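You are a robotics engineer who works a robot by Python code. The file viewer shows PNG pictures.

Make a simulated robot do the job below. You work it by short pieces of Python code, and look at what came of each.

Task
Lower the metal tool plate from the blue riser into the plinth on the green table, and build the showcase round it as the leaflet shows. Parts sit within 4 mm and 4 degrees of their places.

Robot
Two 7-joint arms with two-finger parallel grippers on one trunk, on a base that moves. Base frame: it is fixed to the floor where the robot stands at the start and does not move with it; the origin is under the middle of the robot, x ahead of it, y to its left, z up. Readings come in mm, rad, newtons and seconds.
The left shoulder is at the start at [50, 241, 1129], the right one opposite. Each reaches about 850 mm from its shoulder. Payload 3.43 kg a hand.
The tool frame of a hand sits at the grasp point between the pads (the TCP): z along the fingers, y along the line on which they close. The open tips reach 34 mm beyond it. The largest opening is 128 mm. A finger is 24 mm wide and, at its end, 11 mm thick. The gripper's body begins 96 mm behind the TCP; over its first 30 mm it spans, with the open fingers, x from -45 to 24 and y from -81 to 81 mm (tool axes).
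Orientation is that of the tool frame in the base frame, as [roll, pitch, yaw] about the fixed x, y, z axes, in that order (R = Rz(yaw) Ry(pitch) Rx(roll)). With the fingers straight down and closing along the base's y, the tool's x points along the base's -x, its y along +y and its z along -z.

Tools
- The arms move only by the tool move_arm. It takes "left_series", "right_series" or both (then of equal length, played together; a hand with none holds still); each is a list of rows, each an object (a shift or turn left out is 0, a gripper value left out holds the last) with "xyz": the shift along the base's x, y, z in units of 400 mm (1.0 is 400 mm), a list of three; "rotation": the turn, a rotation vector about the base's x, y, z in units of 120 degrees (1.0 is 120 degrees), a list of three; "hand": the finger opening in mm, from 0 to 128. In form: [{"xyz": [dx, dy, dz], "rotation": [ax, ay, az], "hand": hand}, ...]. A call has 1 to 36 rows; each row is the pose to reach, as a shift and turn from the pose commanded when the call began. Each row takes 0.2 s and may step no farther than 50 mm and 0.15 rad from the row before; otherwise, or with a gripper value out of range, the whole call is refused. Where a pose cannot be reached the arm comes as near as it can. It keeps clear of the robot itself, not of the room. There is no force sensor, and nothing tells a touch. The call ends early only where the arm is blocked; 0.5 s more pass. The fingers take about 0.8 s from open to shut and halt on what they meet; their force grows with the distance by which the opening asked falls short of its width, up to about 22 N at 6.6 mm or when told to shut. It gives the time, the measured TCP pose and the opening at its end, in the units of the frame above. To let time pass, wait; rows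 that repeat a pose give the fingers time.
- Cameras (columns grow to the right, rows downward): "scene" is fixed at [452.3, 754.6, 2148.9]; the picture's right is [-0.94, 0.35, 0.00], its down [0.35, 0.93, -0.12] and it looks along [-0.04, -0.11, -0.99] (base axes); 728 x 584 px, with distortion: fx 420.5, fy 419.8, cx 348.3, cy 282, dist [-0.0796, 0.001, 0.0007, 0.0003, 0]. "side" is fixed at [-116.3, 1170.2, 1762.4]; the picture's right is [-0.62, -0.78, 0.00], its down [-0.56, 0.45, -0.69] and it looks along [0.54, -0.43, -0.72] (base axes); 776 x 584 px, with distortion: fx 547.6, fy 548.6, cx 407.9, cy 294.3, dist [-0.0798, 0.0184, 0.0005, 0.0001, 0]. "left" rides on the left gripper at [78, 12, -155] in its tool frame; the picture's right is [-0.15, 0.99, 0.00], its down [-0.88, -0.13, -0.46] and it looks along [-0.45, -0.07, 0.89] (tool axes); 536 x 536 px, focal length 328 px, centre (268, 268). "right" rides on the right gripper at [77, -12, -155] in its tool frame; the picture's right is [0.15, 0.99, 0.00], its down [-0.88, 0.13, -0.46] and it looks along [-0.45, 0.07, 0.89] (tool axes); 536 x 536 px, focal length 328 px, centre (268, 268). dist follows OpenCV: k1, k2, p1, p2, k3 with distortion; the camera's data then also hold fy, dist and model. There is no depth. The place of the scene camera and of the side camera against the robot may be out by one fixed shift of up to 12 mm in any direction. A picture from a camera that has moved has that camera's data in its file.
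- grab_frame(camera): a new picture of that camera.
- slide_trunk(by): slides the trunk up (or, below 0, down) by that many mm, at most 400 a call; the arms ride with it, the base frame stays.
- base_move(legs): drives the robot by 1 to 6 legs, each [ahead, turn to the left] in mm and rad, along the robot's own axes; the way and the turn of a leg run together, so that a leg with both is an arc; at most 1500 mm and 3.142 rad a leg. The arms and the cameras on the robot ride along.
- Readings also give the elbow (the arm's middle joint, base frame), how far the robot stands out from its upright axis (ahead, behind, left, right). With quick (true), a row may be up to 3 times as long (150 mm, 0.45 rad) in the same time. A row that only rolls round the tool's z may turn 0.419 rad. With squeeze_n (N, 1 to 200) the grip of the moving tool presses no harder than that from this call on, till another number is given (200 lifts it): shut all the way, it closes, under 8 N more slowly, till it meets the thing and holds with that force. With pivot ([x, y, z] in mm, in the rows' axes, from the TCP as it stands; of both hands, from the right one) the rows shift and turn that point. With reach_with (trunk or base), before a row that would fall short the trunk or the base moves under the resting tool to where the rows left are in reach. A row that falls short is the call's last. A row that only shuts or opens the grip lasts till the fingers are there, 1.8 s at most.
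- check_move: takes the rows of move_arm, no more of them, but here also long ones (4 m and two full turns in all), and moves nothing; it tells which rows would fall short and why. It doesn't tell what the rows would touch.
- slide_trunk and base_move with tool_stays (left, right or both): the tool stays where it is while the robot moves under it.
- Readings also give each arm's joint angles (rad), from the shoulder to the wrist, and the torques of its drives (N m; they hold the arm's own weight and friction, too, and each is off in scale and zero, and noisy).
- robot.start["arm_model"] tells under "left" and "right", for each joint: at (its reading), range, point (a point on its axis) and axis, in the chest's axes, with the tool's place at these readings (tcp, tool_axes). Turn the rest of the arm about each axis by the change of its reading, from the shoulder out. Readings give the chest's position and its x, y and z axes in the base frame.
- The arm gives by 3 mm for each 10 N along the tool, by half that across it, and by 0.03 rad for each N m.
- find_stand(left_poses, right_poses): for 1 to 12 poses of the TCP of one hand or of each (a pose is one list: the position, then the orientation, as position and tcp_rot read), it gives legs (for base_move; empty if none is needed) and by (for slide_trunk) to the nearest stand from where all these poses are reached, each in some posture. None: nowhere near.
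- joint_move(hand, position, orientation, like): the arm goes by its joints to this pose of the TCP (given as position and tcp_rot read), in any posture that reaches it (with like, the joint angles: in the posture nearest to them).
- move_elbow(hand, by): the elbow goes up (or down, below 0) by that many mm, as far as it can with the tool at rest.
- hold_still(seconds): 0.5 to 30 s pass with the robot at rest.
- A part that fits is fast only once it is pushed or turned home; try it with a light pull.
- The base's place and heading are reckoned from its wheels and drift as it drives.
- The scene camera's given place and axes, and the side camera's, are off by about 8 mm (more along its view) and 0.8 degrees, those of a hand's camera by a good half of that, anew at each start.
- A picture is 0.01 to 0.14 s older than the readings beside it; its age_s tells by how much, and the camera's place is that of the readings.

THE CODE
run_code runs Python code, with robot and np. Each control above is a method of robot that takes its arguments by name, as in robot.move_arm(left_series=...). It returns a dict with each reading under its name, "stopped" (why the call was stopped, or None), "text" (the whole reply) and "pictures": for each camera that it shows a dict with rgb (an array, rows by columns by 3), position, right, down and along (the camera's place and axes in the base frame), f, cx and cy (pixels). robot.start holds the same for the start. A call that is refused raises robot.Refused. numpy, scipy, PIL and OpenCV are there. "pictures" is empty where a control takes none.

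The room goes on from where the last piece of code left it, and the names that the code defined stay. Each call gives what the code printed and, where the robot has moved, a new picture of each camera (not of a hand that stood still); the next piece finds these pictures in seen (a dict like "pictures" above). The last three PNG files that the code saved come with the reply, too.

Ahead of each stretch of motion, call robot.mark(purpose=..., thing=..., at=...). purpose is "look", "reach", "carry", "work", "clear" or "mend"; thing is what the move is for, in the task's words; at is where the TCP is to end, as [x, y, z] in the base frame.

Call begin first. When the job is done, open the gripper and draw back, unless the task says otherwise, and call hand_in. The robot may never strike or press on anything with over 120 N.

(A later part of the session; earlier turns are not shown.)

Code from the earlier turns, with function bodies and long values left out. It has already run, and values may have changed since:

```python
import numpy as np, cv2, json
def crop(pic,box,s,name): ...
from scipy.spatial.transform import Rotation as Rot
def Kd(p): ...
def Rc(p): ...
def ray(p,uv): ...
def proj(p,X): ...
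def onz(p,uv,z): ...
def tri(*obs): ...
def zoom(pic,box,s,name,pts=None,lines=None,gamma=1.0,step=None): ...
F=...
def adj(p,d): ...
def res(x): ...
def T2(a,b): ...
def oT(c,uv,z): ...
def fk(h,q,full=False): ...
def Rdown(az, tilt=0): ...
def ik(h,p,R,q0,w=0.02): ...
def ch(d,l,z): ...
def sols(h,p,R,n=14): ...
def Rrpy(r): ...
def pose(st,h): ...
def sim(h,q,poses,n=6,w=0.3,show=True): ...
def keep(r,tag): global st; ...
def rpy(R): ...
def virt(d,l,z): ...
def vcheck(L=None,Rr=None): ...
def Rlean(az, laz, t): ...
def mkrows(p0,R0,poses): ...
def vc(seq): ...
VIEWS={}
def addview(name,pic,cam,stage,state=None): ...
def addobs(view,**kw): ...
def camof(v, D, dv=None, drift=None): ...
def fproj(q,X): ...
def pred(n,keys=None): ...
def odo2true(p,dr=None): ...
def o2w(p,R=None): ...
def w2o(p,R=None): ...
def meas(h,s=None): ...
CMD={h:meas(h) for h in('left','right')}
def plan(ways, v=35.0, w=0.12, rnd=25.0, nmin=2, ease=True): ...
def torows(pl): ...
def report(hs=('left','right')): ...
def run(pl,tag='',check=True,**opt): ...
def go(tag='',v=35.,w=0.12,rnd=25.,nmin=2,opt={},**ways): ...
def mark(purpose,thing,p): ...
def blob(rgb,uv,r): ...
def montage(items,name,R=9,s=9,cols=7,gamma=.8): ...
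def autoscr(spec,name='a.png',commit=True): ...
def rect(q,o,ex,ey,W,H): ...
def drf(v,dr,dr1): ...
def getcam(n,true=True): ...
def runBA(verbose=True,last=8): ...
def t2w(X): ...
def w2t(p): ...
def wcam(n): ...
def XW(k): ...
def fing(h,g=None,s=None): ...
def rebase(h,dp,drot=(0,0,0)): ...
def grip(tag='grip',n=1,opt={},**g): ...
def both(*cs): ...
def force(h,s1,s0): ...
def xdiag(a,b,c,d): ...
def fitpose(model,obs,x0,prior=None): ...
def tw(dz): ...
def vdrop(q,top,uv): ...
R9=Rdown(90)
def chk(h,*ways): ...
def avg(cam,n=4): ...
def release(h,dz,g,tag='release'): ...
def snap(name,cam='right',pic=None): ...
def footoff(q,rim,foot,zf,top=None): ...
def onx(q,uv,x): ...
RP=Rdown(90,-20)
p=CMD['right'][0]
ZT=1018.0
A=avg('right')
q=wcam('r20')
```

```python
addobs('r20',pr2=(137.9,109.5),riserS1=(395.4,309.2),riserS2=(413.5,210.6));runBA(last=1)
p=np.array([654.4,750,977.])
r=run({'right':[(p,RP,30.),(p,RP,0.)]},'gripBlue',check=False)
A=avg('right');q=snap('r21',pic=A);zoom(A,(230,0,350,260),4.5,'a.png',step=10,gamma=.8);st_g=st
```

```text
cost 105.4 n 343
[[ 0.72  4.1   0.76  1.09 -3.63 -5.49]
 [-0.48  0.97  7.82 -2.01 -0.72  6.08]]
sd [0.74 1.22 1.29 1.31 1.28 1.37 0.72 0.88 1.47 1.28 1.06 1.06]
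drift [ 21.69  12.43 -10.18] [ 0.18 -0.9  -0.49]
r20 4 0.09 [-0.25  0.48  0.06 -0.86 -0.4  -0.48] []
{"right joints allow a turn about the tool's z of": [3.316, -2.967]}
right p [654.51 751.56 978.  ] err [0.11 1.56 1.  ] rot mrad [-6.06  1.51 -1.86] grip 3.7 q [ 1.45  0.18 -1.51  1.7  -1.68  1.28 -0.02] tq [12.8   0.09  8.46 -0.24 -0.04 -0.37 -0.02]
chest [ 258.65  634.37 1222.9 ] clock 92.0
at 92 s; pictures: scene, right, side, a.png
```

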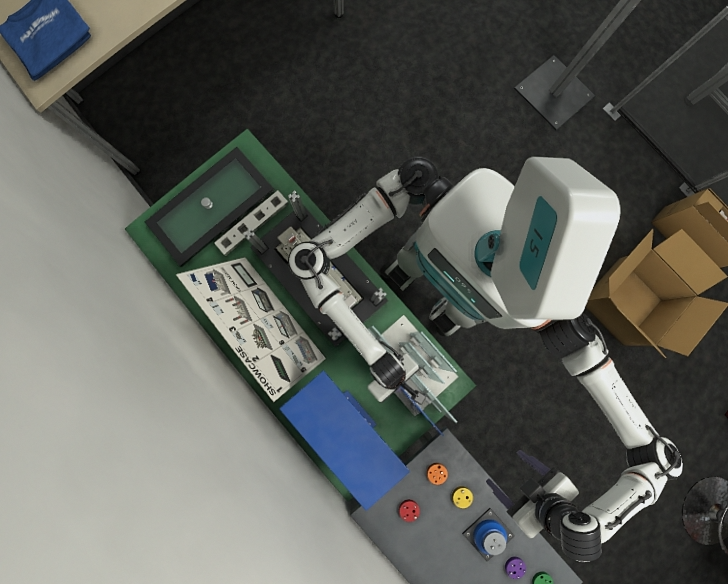

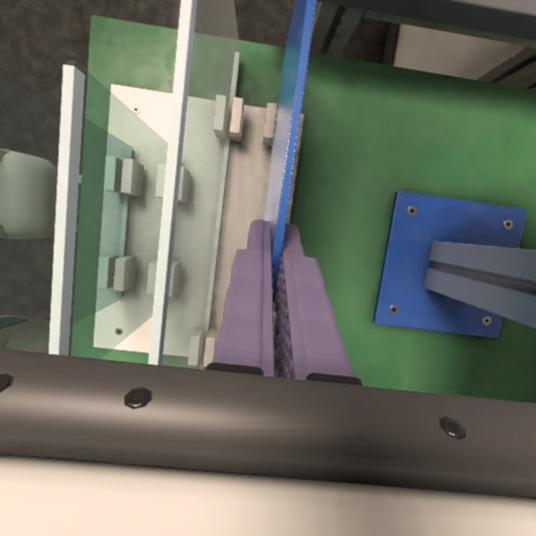

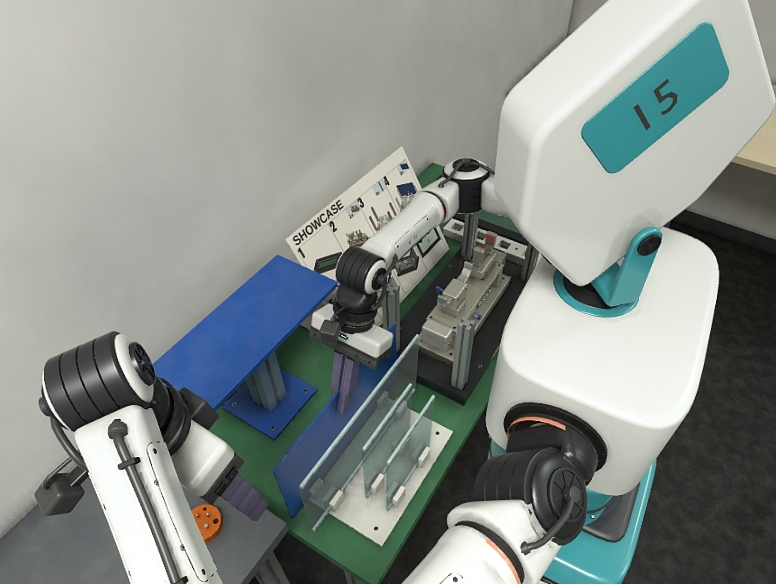

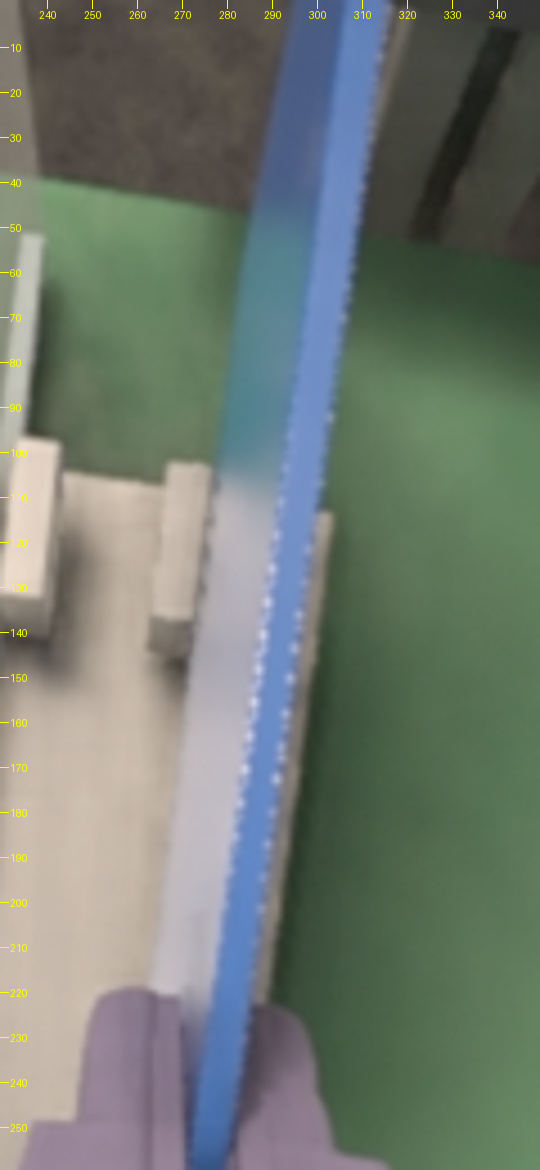

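```python
autoscr({'r21':['pr1']},'c.png');addobs('r21',pr2=tuple(np.array(F['pr2']['r20'])+[-2.5,-0.1]))
mark('carry','blue back panel',(695.5,345.2,1001))
r=go('blueOver',v=32,rnd=22,right=[((654.4,750,1210),RP),((670,480,1212),RP),((695.5,345,1210),RP),((695.5,345,1197),RP)])
print(force('right',st,st_g))
A=avg('right');q=snap('r22',pic=A);zoom(A,(250,20,330,110),12,'a.png',step=5,gamma=.8);zoom(A,(80,0,400,300),3.8,'b.png',step=10,gamma=.8)
zoom(VIEWS['r21']['pic'],(100,90,440,345),3.6,'c.png',step=10,pts=pred('r21').values())
```

```text
{"right joints allow a turn about the tool's z of": [3.84, -2.094]}
right p [ 694.87  343.99 1194.9 ] err [-0.63 -1.01 -2.1 ] rot mrad [ 0.94 -3.38 -0.63] grip 3.9 q [ 1.71  1.13 -1.12  1.66 -1.15  1.91 -0.81] tq [10.8  -0.07  7.94 -1.27  0.39 -0.56  0.02]
chest [ 260.58  633.54 1225.  ] clock 96.7
[ 0.36  1.4  -3.11]
at 97 s; pictures: scene, right, side, a.png, b.png, c.png
```

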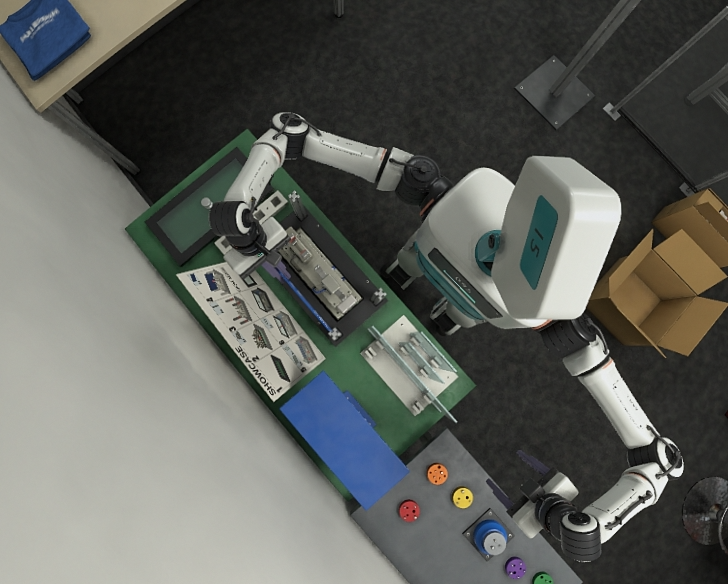

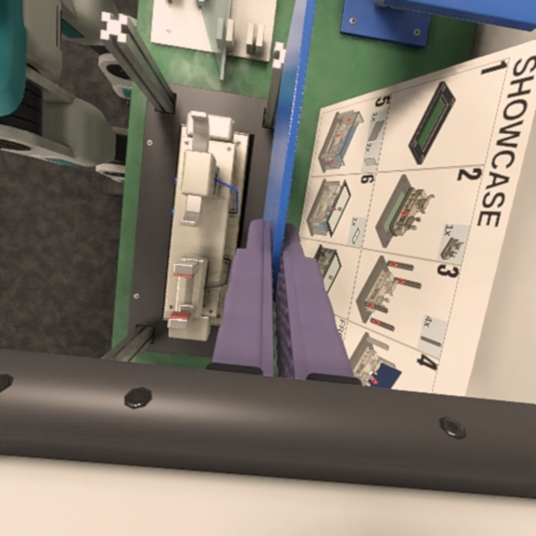

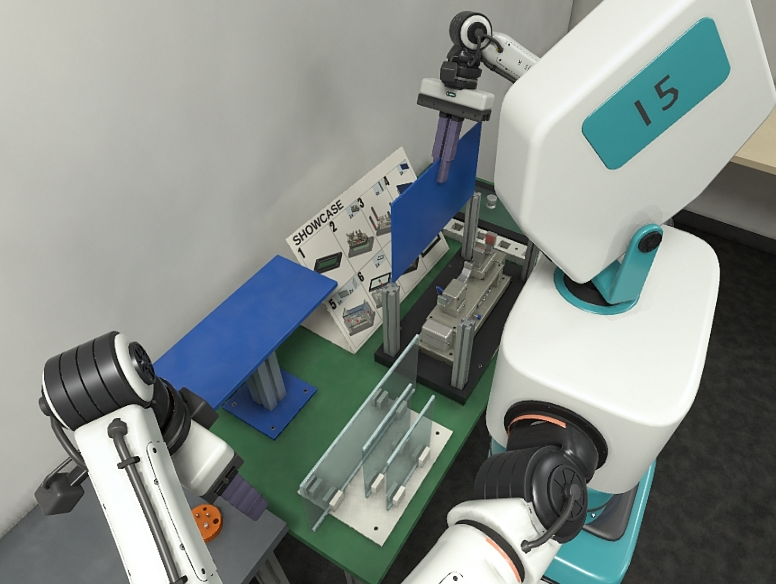

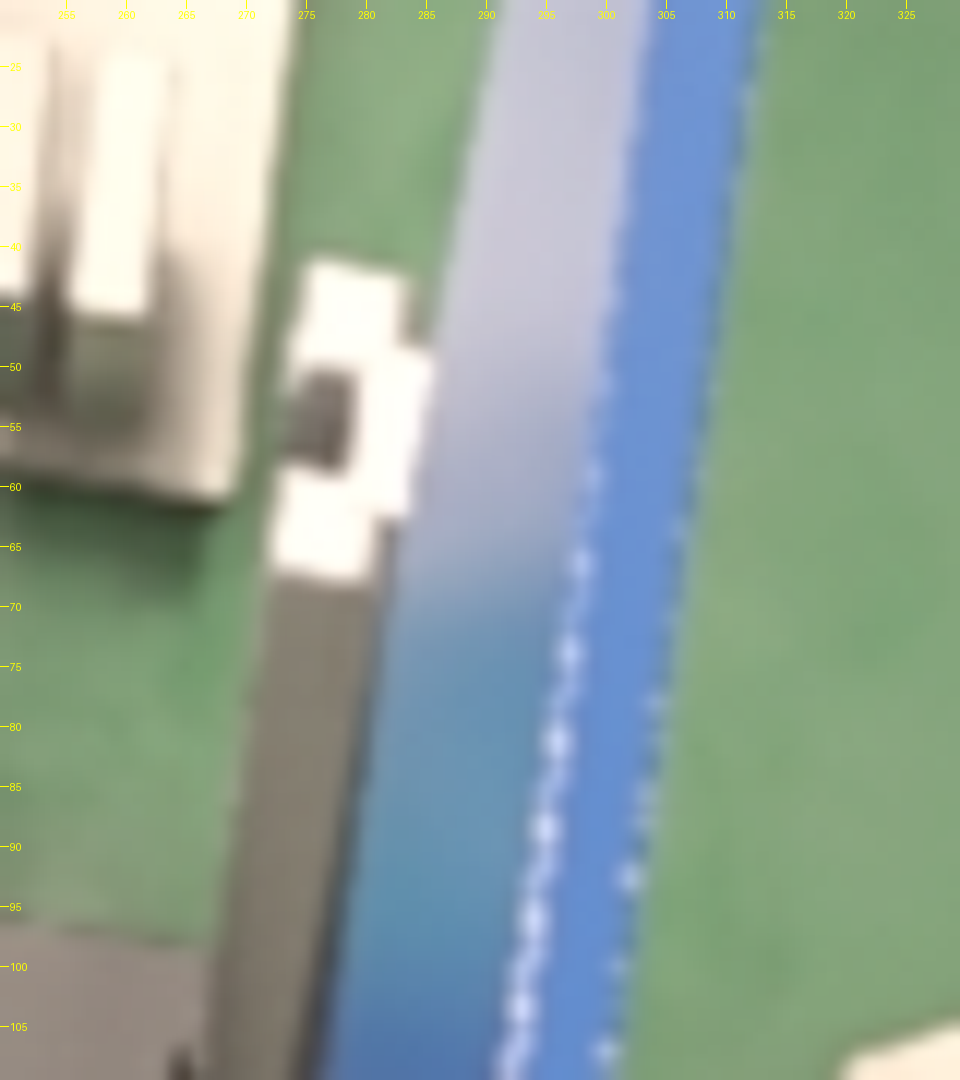

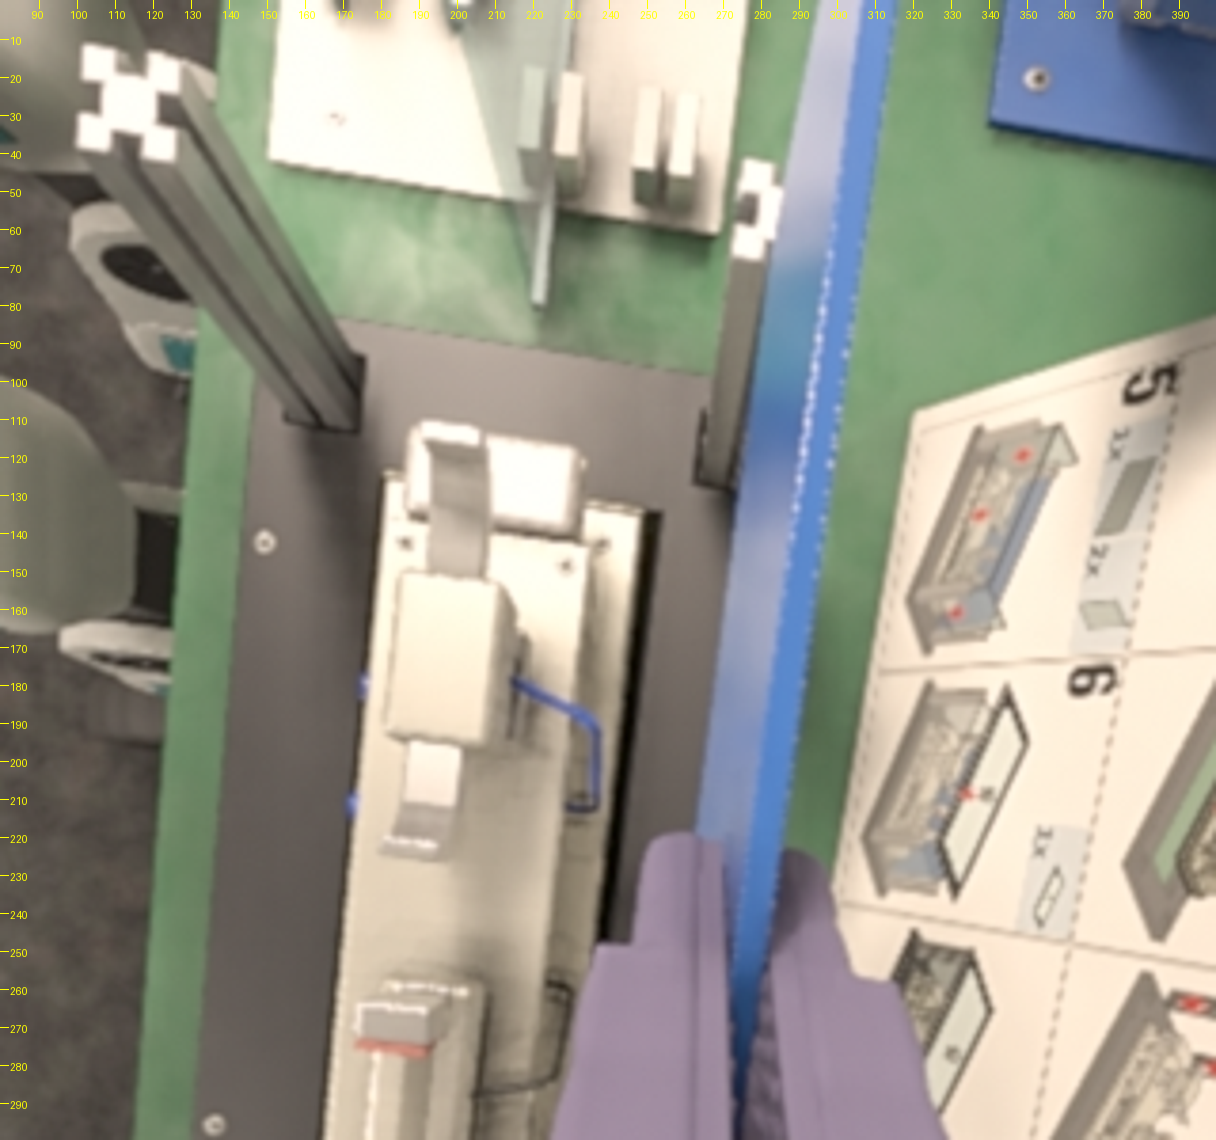

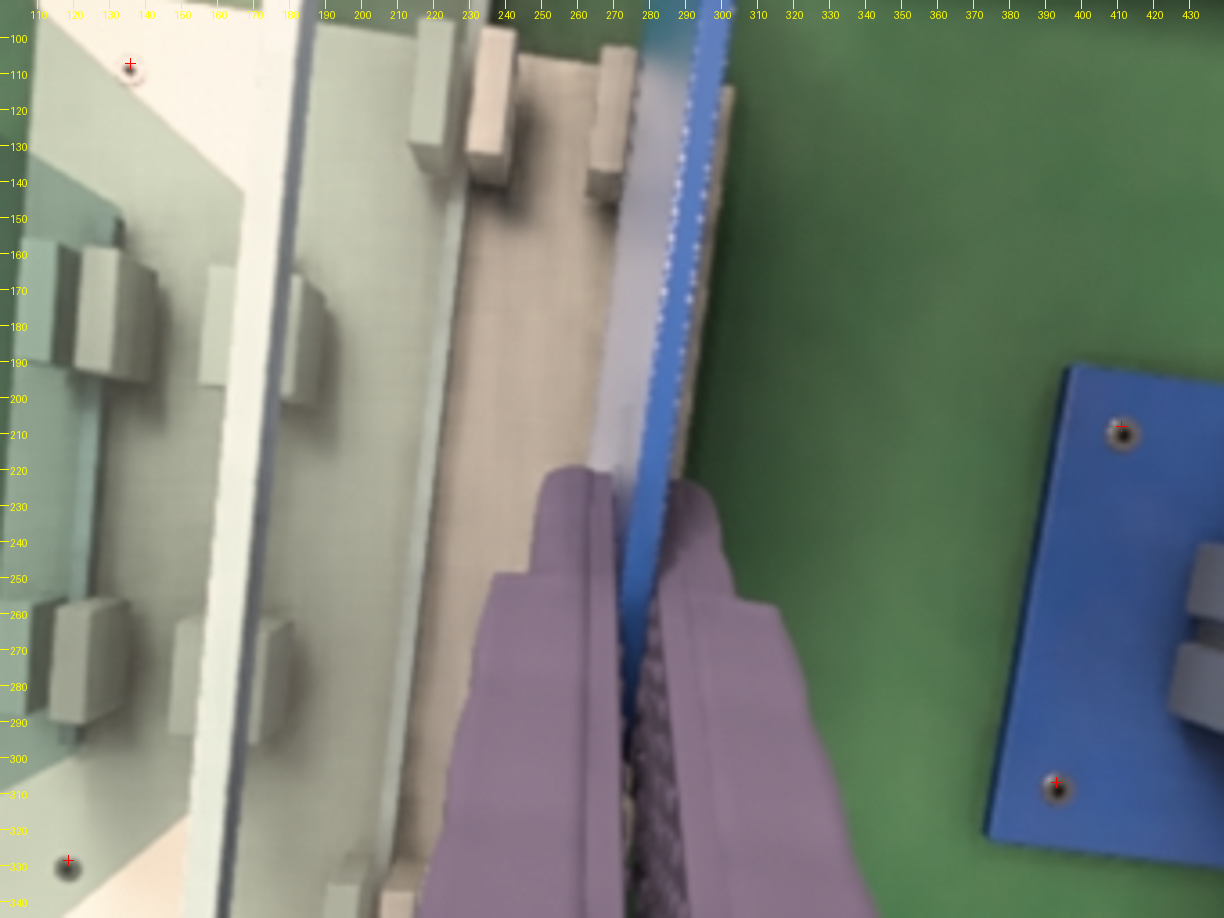

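```python
addobs('r21',pr2=(135.6,108.7),pr1=(118.2,330.6),riserS2=(411.5,210),riserS1=(393.2,308.5))
addobs('r22',scrB=(149,142.3),scrA=(135.8,295.5),pr1=(168,30.5),riserS1=(352.2,20.2),tFL=xdiag((101.5,11),(127.3,15.3),(125.5,42),(99.5,38)))
runBA(last=2)
from scipy.ndimage import map_coordinates
def trace(rgb,a,b,n=30,w=2.5,feat=None):
    g=rgb.astype(float) if feat is None else feat(rgb.astype(float))[...,None]
    a,b=np.array(a,float),np.array(b,float);t=(b-a)/np.linalg.norm(b-a);nr=np.array([t[1],-t[0]]);s=np.arange(-w-1,w+1.01,.1);out=[]
    for f in np.linspace(0,1,n):
        c=a+(b-a)*f;pr=0
        for k in(-1,0,1):
            P=c+k*t+s[:,None]*nr;pr=pr+np.stack([map_coordinates(g[...,j],[P[:,1],P[:,0]],order=3,prefilter=False) for j in range(g.shape[2])],1)
        gr=np.linalg.norm(np.gradient(pr,axis=0),axis=1);gr[:10]=0;gr[-10:]=0;i=gr.argmax();lo,hi=max(i-7,0),i+8
        ww=np.clip(gr[lo:hi]-.6*gr[i],0,None);out.append(c+nr*(s[lo:hi]@ww/ww.sum()))
    return np.array(out)
def linefit(P):
    m=np.ones(len(P),bool)
    for i in range(4):
        c=np.polyfit(P[m,1],P[m,0],1);e=P[:,0]-np.polyval(c,P[:,1]);m=np.abs(e)<max(2*e[m].std(),.03)
    return c,e[m].std()
c21,c22=wcam('r21'),wcam('r22')
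def rel(c0,c1,X): return c1['position']+((np.array(X)-c0['position'])@Rc(c0).T)@Rc(c1)
corn=np.array([[654.5,753.4+s*175,z] for z in(807,992.5) for s in(1,-1)])
print('predicted from pick',rel(c21,c22,corn))
zb=rel(c21,c22,corn)[:2,2].mean();ztp=zb+185.5
blue=lambda g:g[...,2]-g[...,1]*.5-g[...,0]*.5
for nm,rgb,cam,z0 in(('pick',VIEWS['r21']['pic']['rgb'],c21,807),('hover',A['rgb'],c22,zb)):
    E=trace(rgb,(282,72),(263.2,214)) if nm=='pick' else trace(rgb,(276,108),(263,214))
    B=onz(cam,E,z0);c,s=linefit(B);print(nm,'bottom front',np.polyval(c,[B[:,1].mean()]),'slope mrad',c[0]*1e3,s,B[[0,-1],1])
    for lab,a,b in(('top back',(315.3,5),(285.5,215)),('top front',(305.5,5),(277,215))):
        B=onz(cam,trace(rgb,a,b,feat=blue),z0+185.5);c,s=linefit(B);print(nm,lab,np.polyval(c,[B[:,1].mean()]),'slope mrad',c[0]*1e3,s,B[[0,-1],1])
print('tFL',onz(c22,F['tFL']['r22'],ZT),'BL',onz(c22,[(275.3,40.8),(272,67.3),(280.3,68),(281,62.3),(283.3,48.5),(283.3,42)],ZT))
print({k:XW(k).round(1).tolist() for k in('holeFL','holeBL','holeFR','holeBR')})
As=avg('side');Ac=avg('scene');zoom(As,(375,105,500,305),6,'a.png');zoom(Ac,(235,215,355,350),8,'b.png')
```

```text
cost 113.0 n 359
[[ 0.72  3.65  1.89  1.3  -3.97 -5.59]
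 [-0.72  0.74  8.96 -1.03 -0.54  6.12]]
sd [0.74 1.18 1.23 1.3  1.27 1.32 0.71 0.86 1.39 1.18 1.03 0.96]
drift [ 21.69  12.21 -10.14] [ 0.23 -0.91 -0.51]
r21 4 0.14 [-0.14 -0.86  0.55  1.01 -0.14 -0.1 ] []
r22 4 0.33 [ 0.25  0.   -0.98  1.43  0.38 -0.13] []
predicted from pick [[ 695.98  523.48 1026.92]
 [ 695.48  173.49 1024.31]
 [ 694.64  522.1  1212.41]
 [ 694.14  172.11 1209.8 ]]
pick bottom front [652.79] slope mrad -6.8670945505485586 0.28228574174877313 [915.95 780.64]
pick top back [657.77] slope mrad -0.05282832589770331 0.03954261435261652 [862.2  774.91]
pick top front [653.8] slope mrad -5.946295403532121 0.06881011859598335 [861.54 774.4 ]
hover bottom front [693.67] slope mrad -0.828368541556135 0.07954767799439959 [478.23 375.7 ]
hover top back [697.81] slope mrad 0.35228786853824096 0.043731655986041076 [456.42 368.62]
hover top front [694.11] slope mrad 1.9832194621632036 0.33764392648095254 [455.75 368.11]
tFL [ 531.64  530.25 1018.  ] BL [[ 684.21  542.09 1018.  ]
 [ 684.22  517.76 1018.  ]
 [ 692.36  518.38 1018.  ]
 [ 692.34  523.66 1018.  ]
 [ 692.85  536.44 1018.  ]
 [ 692.05  542.26 1018.  ]]
{'holeFL': [531.2, 530.3, 830.5], 'holeBL': [695.6, 530.6, 831.1], 'holeFR': [531.4, 166.1, 830.8], 'holeBR': [695.3, 165.9, 831.0]}
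at 97 s; pictures: a.png, b.png
```

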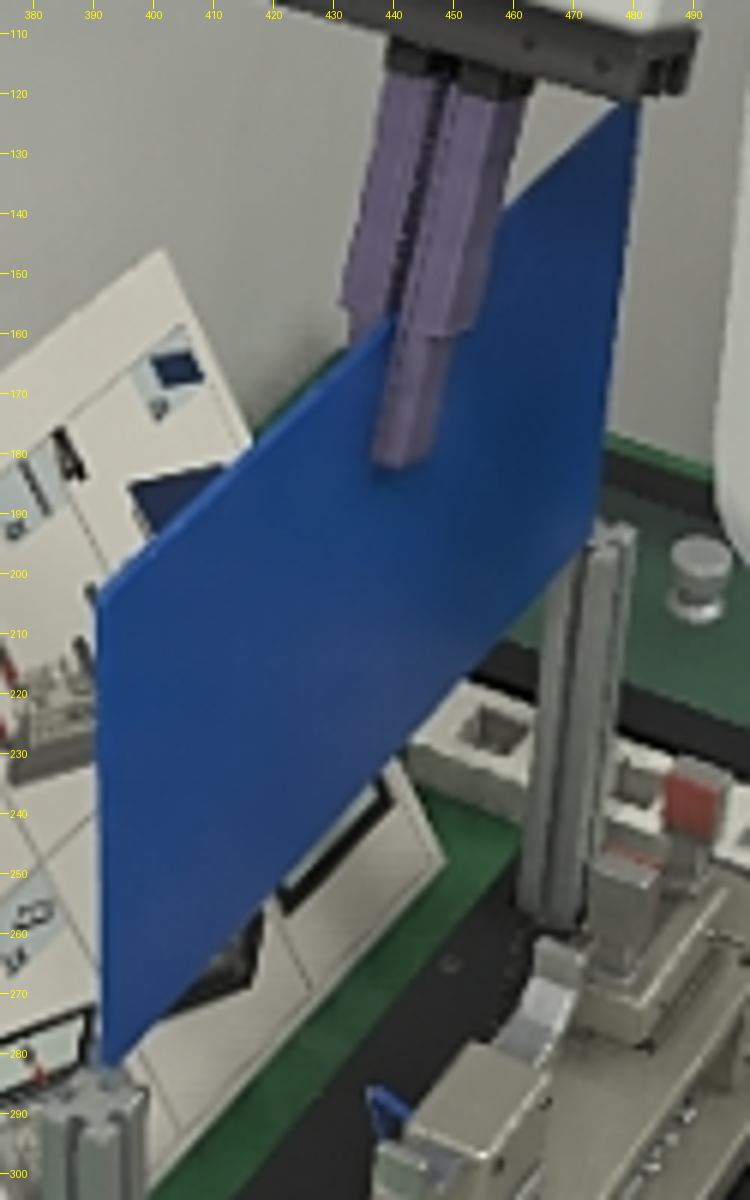

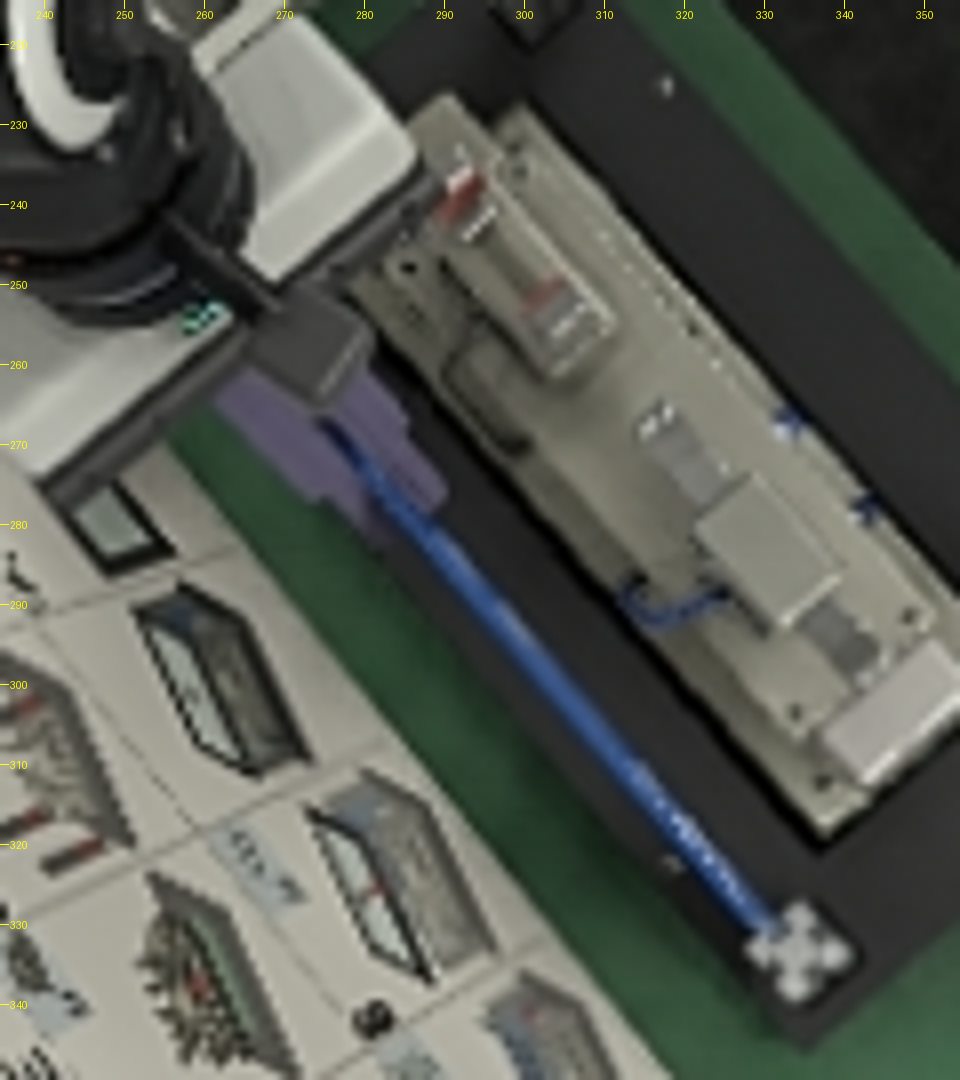

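```python
sdw=wcam('side')
def sideedges(As,x,edges,feat=None):
    for lab,a,b in edges:
        B=onx(sdw,trace(As['rgb'],a,b,w=2,feat=feat),x)
        if lab[0] in 'LR': c,s=linefit(B[:,[1,2]]);print(lab,'lat at ends',np.polyval(c,B[[0,-1],2]),'z',B[[0,-1],2],'rms',round(s,2))
        else: c,s=linefit(B[:,[2,1]]);print(lab,'z at ends',np.polyval(c,B[[0,-1],1]),'lat',B[[0,-1],1],'rms',round(s,2))
sideedges(As,697.8,[('Lback',(390.3,207),(391.3,276)),('Topback',(393,200.5),(413,181.5))],blue)
sideedges(As,693.7,[('R',(480.7,124),(473.7,188)),('Bottom',(397,279),(470,197))],blue)
def postwire(c,z0=831,z1=1018):
    sq=np.array([[-1,-1],[1,-1],[1,1],[-1,1],[-1,-1]])*12.5+c
    return [np.c_[sq,np.full(5,z1)]]+[np.array([[*s,z0],[*s,z1]]) for s in sq[:4]]
POST=dict(FR=(531.8,165.3),FL=(531.5,530.3),BR=(695.9,165.4),BL=(696.0,530.2))
W_=postwire(POST['BL'])+postwire(POST['BR'])
pc=rel(c21,c22,corn);W_.append(pc[[0,1,3,2,0]]+[-2,0,0])
zoom(As,(372,255,412,305),20,'a.png',lines=[fproj(sdw,w) for w in W_],step=5)
zoom(As,(450,170,490,220),20,'b.png',lines=[fproj(sdw,w) for w in W_],step=5)
```

```text
Lback lat at ends [520.78 521.67] z [1206.25 1045.24] rms 0.29
Topback z at ends [1213.76 1214.06] lat [511.43 445.18] rms 0.06
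R lat at ends [173.19 173.99] z [1201.34 1040.08] rms 0.3
Bottom z at ends [1027.76 1025.02] lat [508.18 190.48] rms 0.5
at 97 s; pictures: a.png, b.png
```

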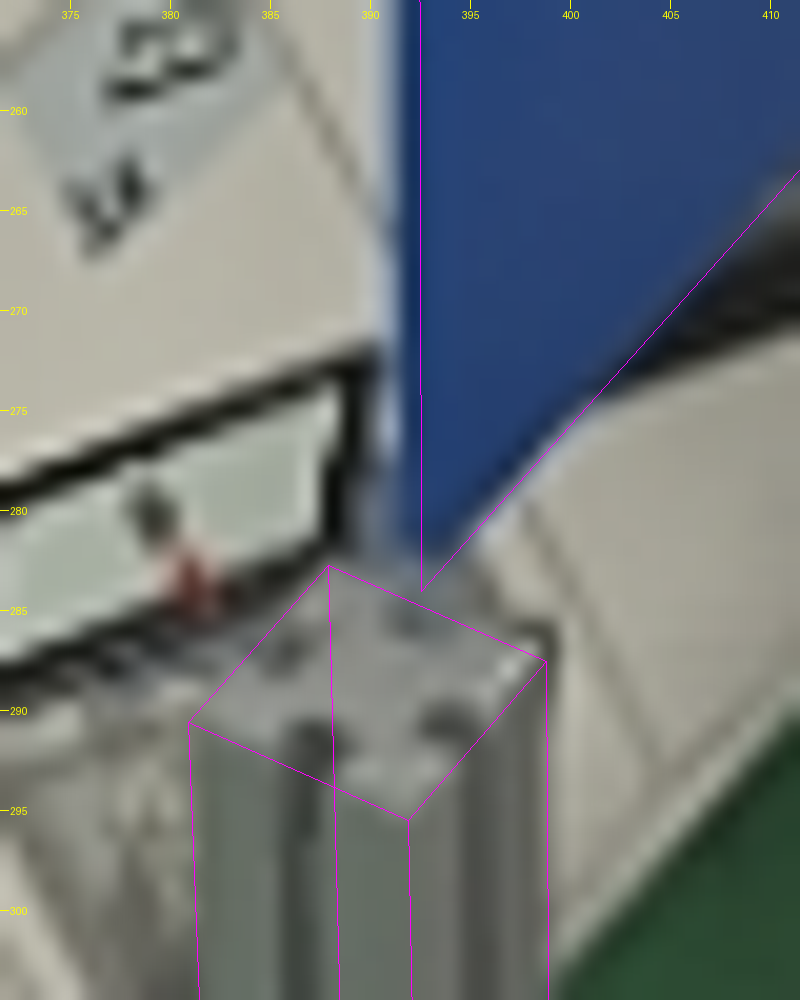

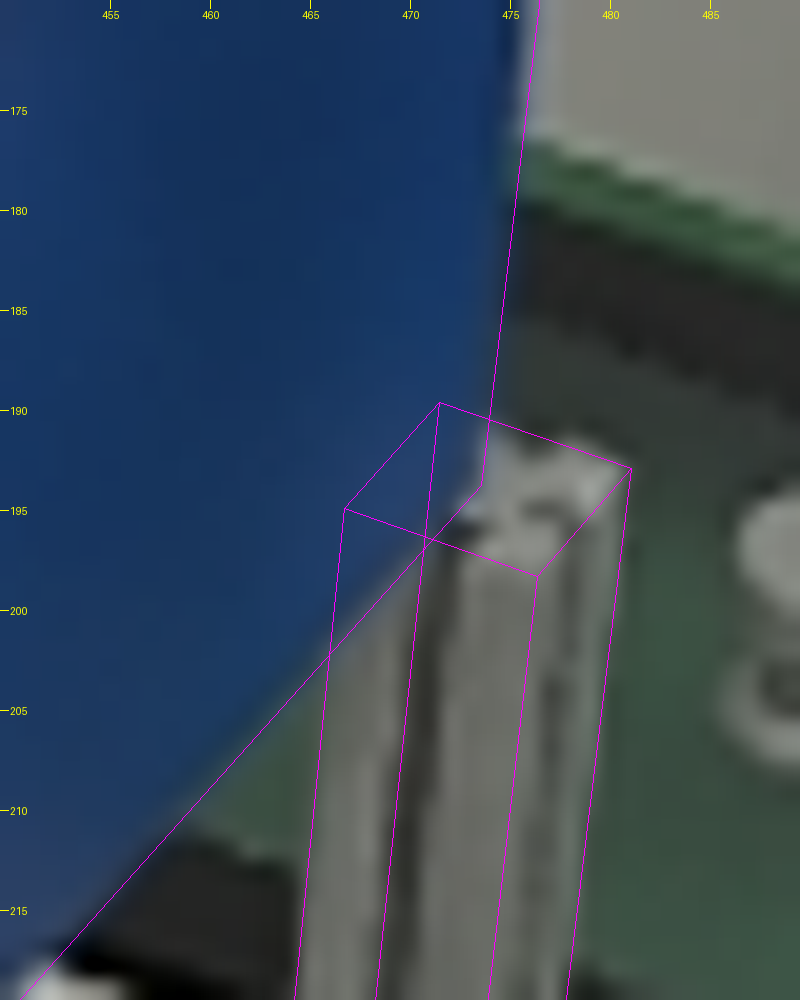

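```python
def nudge(h,dp,drot=(0,0,0),pivot=None,base=None):
    p,R=base or CMD[h];Q=Rot.from_rotvec(np.array(drot)*1e-3).as_matrix();pv=p if pivot is None else np.array(pivot,float)
    return pv+Q@(p-pv)+np.array(dp),Q@R
st_h=st
p,R=nudge('right',(0.3,-0.2,0),(-6,0,0),(695.7,348,1025.6))
r=go('blueIn1',v=6,rnd=0,right=[(p-[0,0,2],R),(p-[0,0,26],R)])
print(force('right',st,st_h))
A=avg('right');zoom(A,(250,0,330,110),10,'a.png',step=5,gamma=.8);As=avg('side');zoom(As,(375,115,500,315),5.5,'b.png')
```

```text
{"right joints allow a turn about the tool's z of": [3.84, -2.094]}
right p [ 696.29  346.34 1169.9 ] err [ 0.49  0.51 -1.11] rot mrad [-2.07  3.38  0.8 ] grip 3.9 q [ 1.65  1.15 -1.13  1.71 -1.17  1.85 -0.82] tq [11.23  0.21  8.26 -1.14  0.45 -0.48  0.06]
chest [ 260.56  633.76 1225.  ] clock 98.2
[-0.6  -0.45  1.18]
at 98 s; pictures: scene, right, side, a.png, b.png
```

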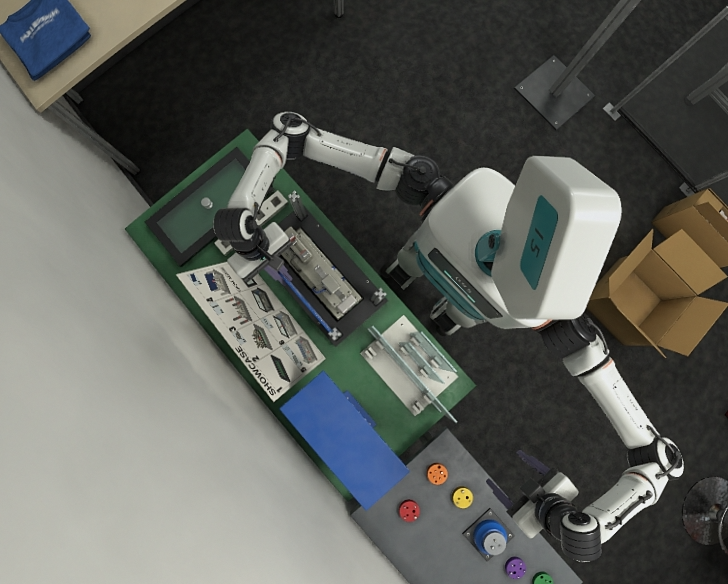

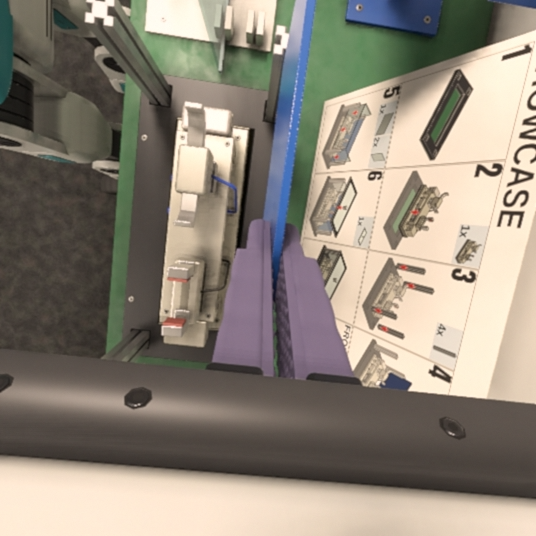

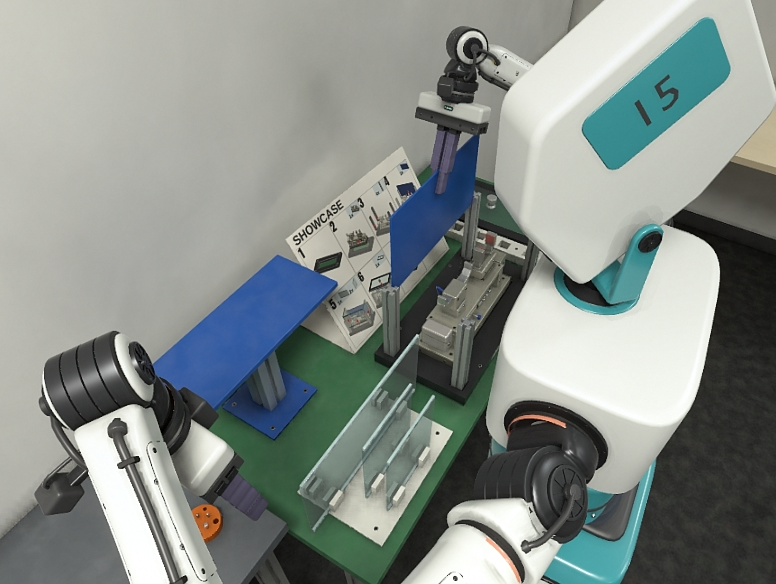

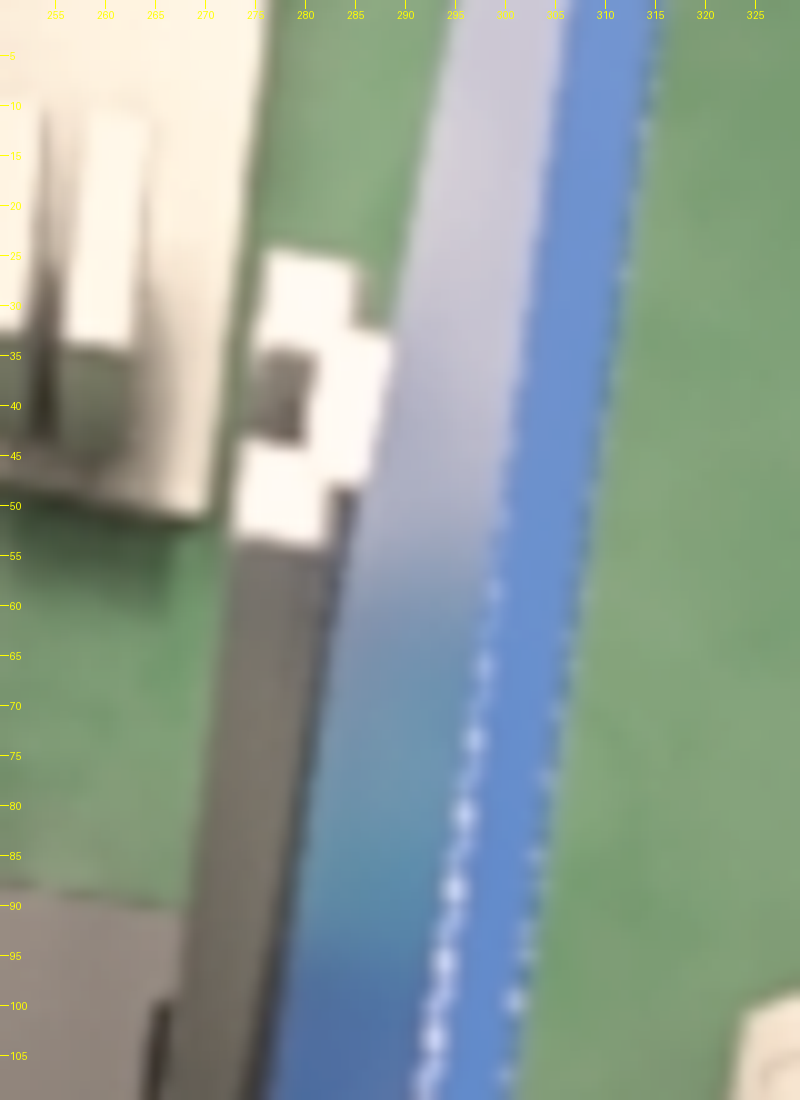

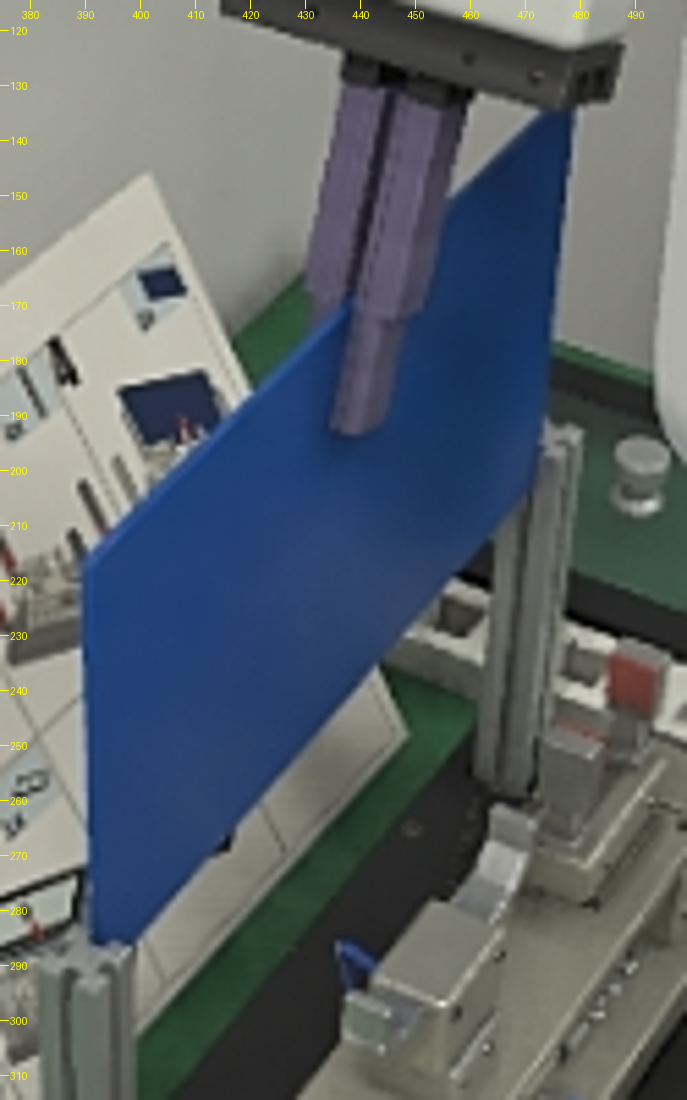

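```python
p,R=CMD['right']
r=go('blueIn2',v=18,rnd=0,right=[((p[0],p[1],997),R)])
print(force('right',st,st_g))
A=avg('right');q=snap('r23',pic=A);As=avg('side');zoom(As,(365,170,500,370),5.5,'b.png')
```

```text
{"right joints allow a turn about the tool's z of": [3.84, -1.92]}
right p [ 695.47  345.58 1002.6 ] err [-0.33 -0.25  5.6 ] rot mrad [-0.06  3.38 -1.19] grip 3.9 q [ 1.36  1.27 -1.32  1.85 -1.33  1.44 -0.97] tq [ 6.42  1.19  5.3  -0.6  -0.27 -0.36  0.05]
chest [ 259.02  635.62 1223.  ] clock 101.1
[ -0.09   0.4  -12.59]
at 101 s; pictures: scene, right, side, b.png
```

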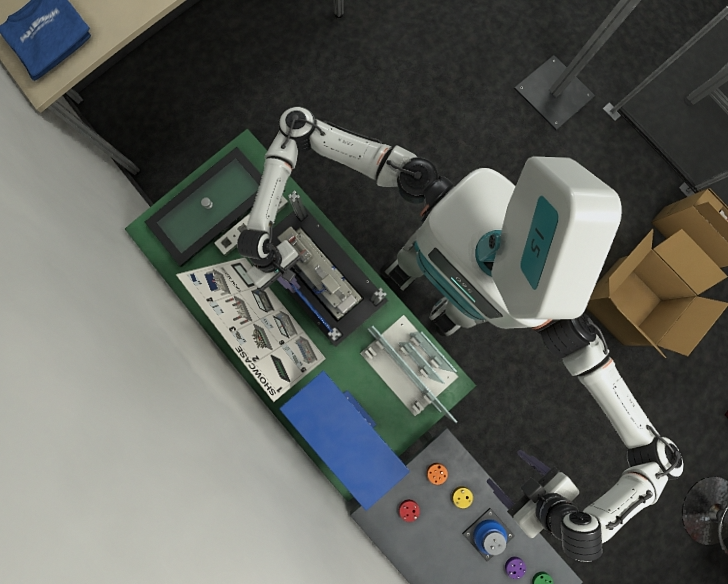

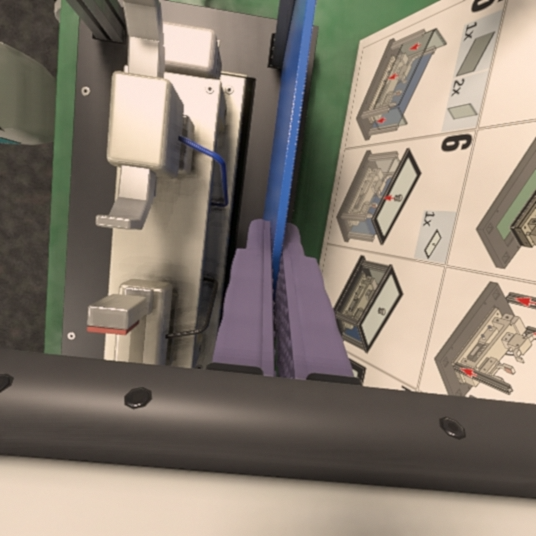

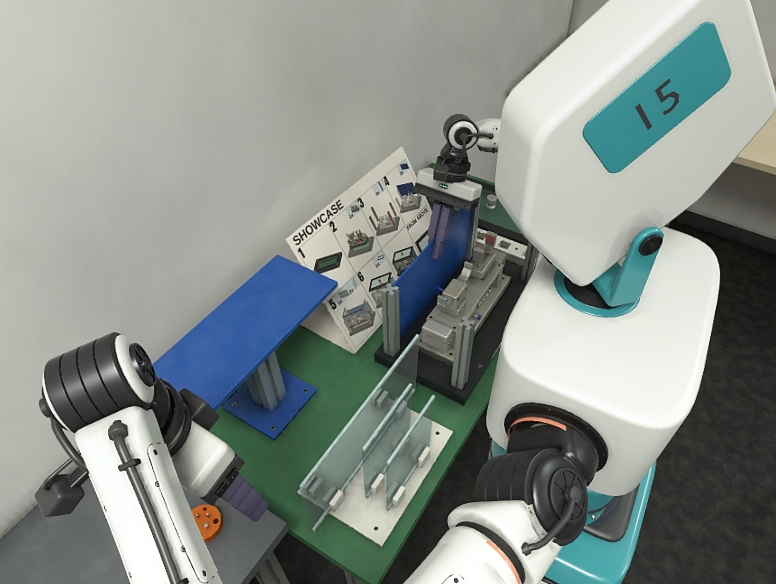

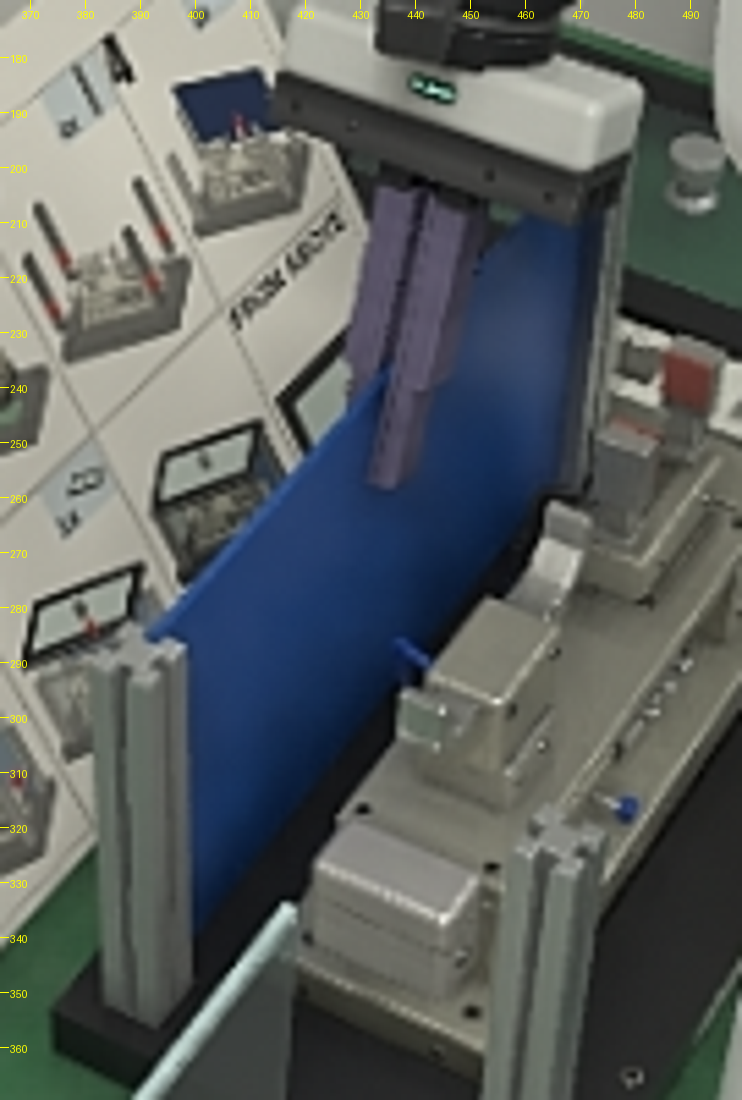

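```python
p,R=CMD['right']
mark('clear','blue back panel',(p[0],p[1],1075))
r=release('right',4,30)
mark('reach','long front pane',(609.2,750,977))
r=go('toLong',v=42,rnd=14,right=[((p[0],p[1],1082),R),((609,750,1076),RP),((609,750,977),RP)])
r=grip(right=0);st_g=st
A=avg('right');q=snap('r24',pic=A);zoom(A,(150,0,490,345),3.4,'a.png',step=10,gamma=1.1,pts=pred('r24').values())
```

```text
{"right joints allow a turn about the tool's z of": [3.84, -1.92]}
right p [694.99 346.29 999.9 ] err [-0.81  0.47 -1.1 ] rot mrad [-1.07 -0.56 -1.6 ] grip 29.9 q [ 1.36  1.28 -1.32  1.86 -1.33  1.43 -0.96] tq [ 9.03  2.85  8.07  0.    0.28 -0.37  0.1 ]
chest [ 260.96  634.25 1221.7 ] clock 102.0
{"right joints allow a turn about the tool's z of": [3.142, -3.142]}
right p [608.46 749.54 975.7 ] err [-0.54 -0.46 -1.3 ] rot mrad [-1.07 -3.38 -1.63] grip 29.9 q [ 1.47  0.19 -1.55  1.86 -1.72  1.25  0.14] tq [12.45  0.67  8.33  0.31 -0.06 -0.51  0.11]
chest [ 261.05  634.21 1221.5 ] clock 105.5
{"right joints allow a turn about the tool's z of": [3.142, -3.142]}
right p [608.23 749.51 975.8 ] err [-0.77 -0.49 -1.2 ] rot mrad [-1.07 -1.5   0.05] grip 3.8 q [ 1.47  0.19 -1.55  1.86 -1.72  1.25  0.14] tq [12.05  0.35  8.3  -0.16 -0.01 -0.44  0.04]
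chest [ 261.09  634.31 1221.5 ] clock 106.5
at 107 s; pictures: scene, right, side, a.png
```

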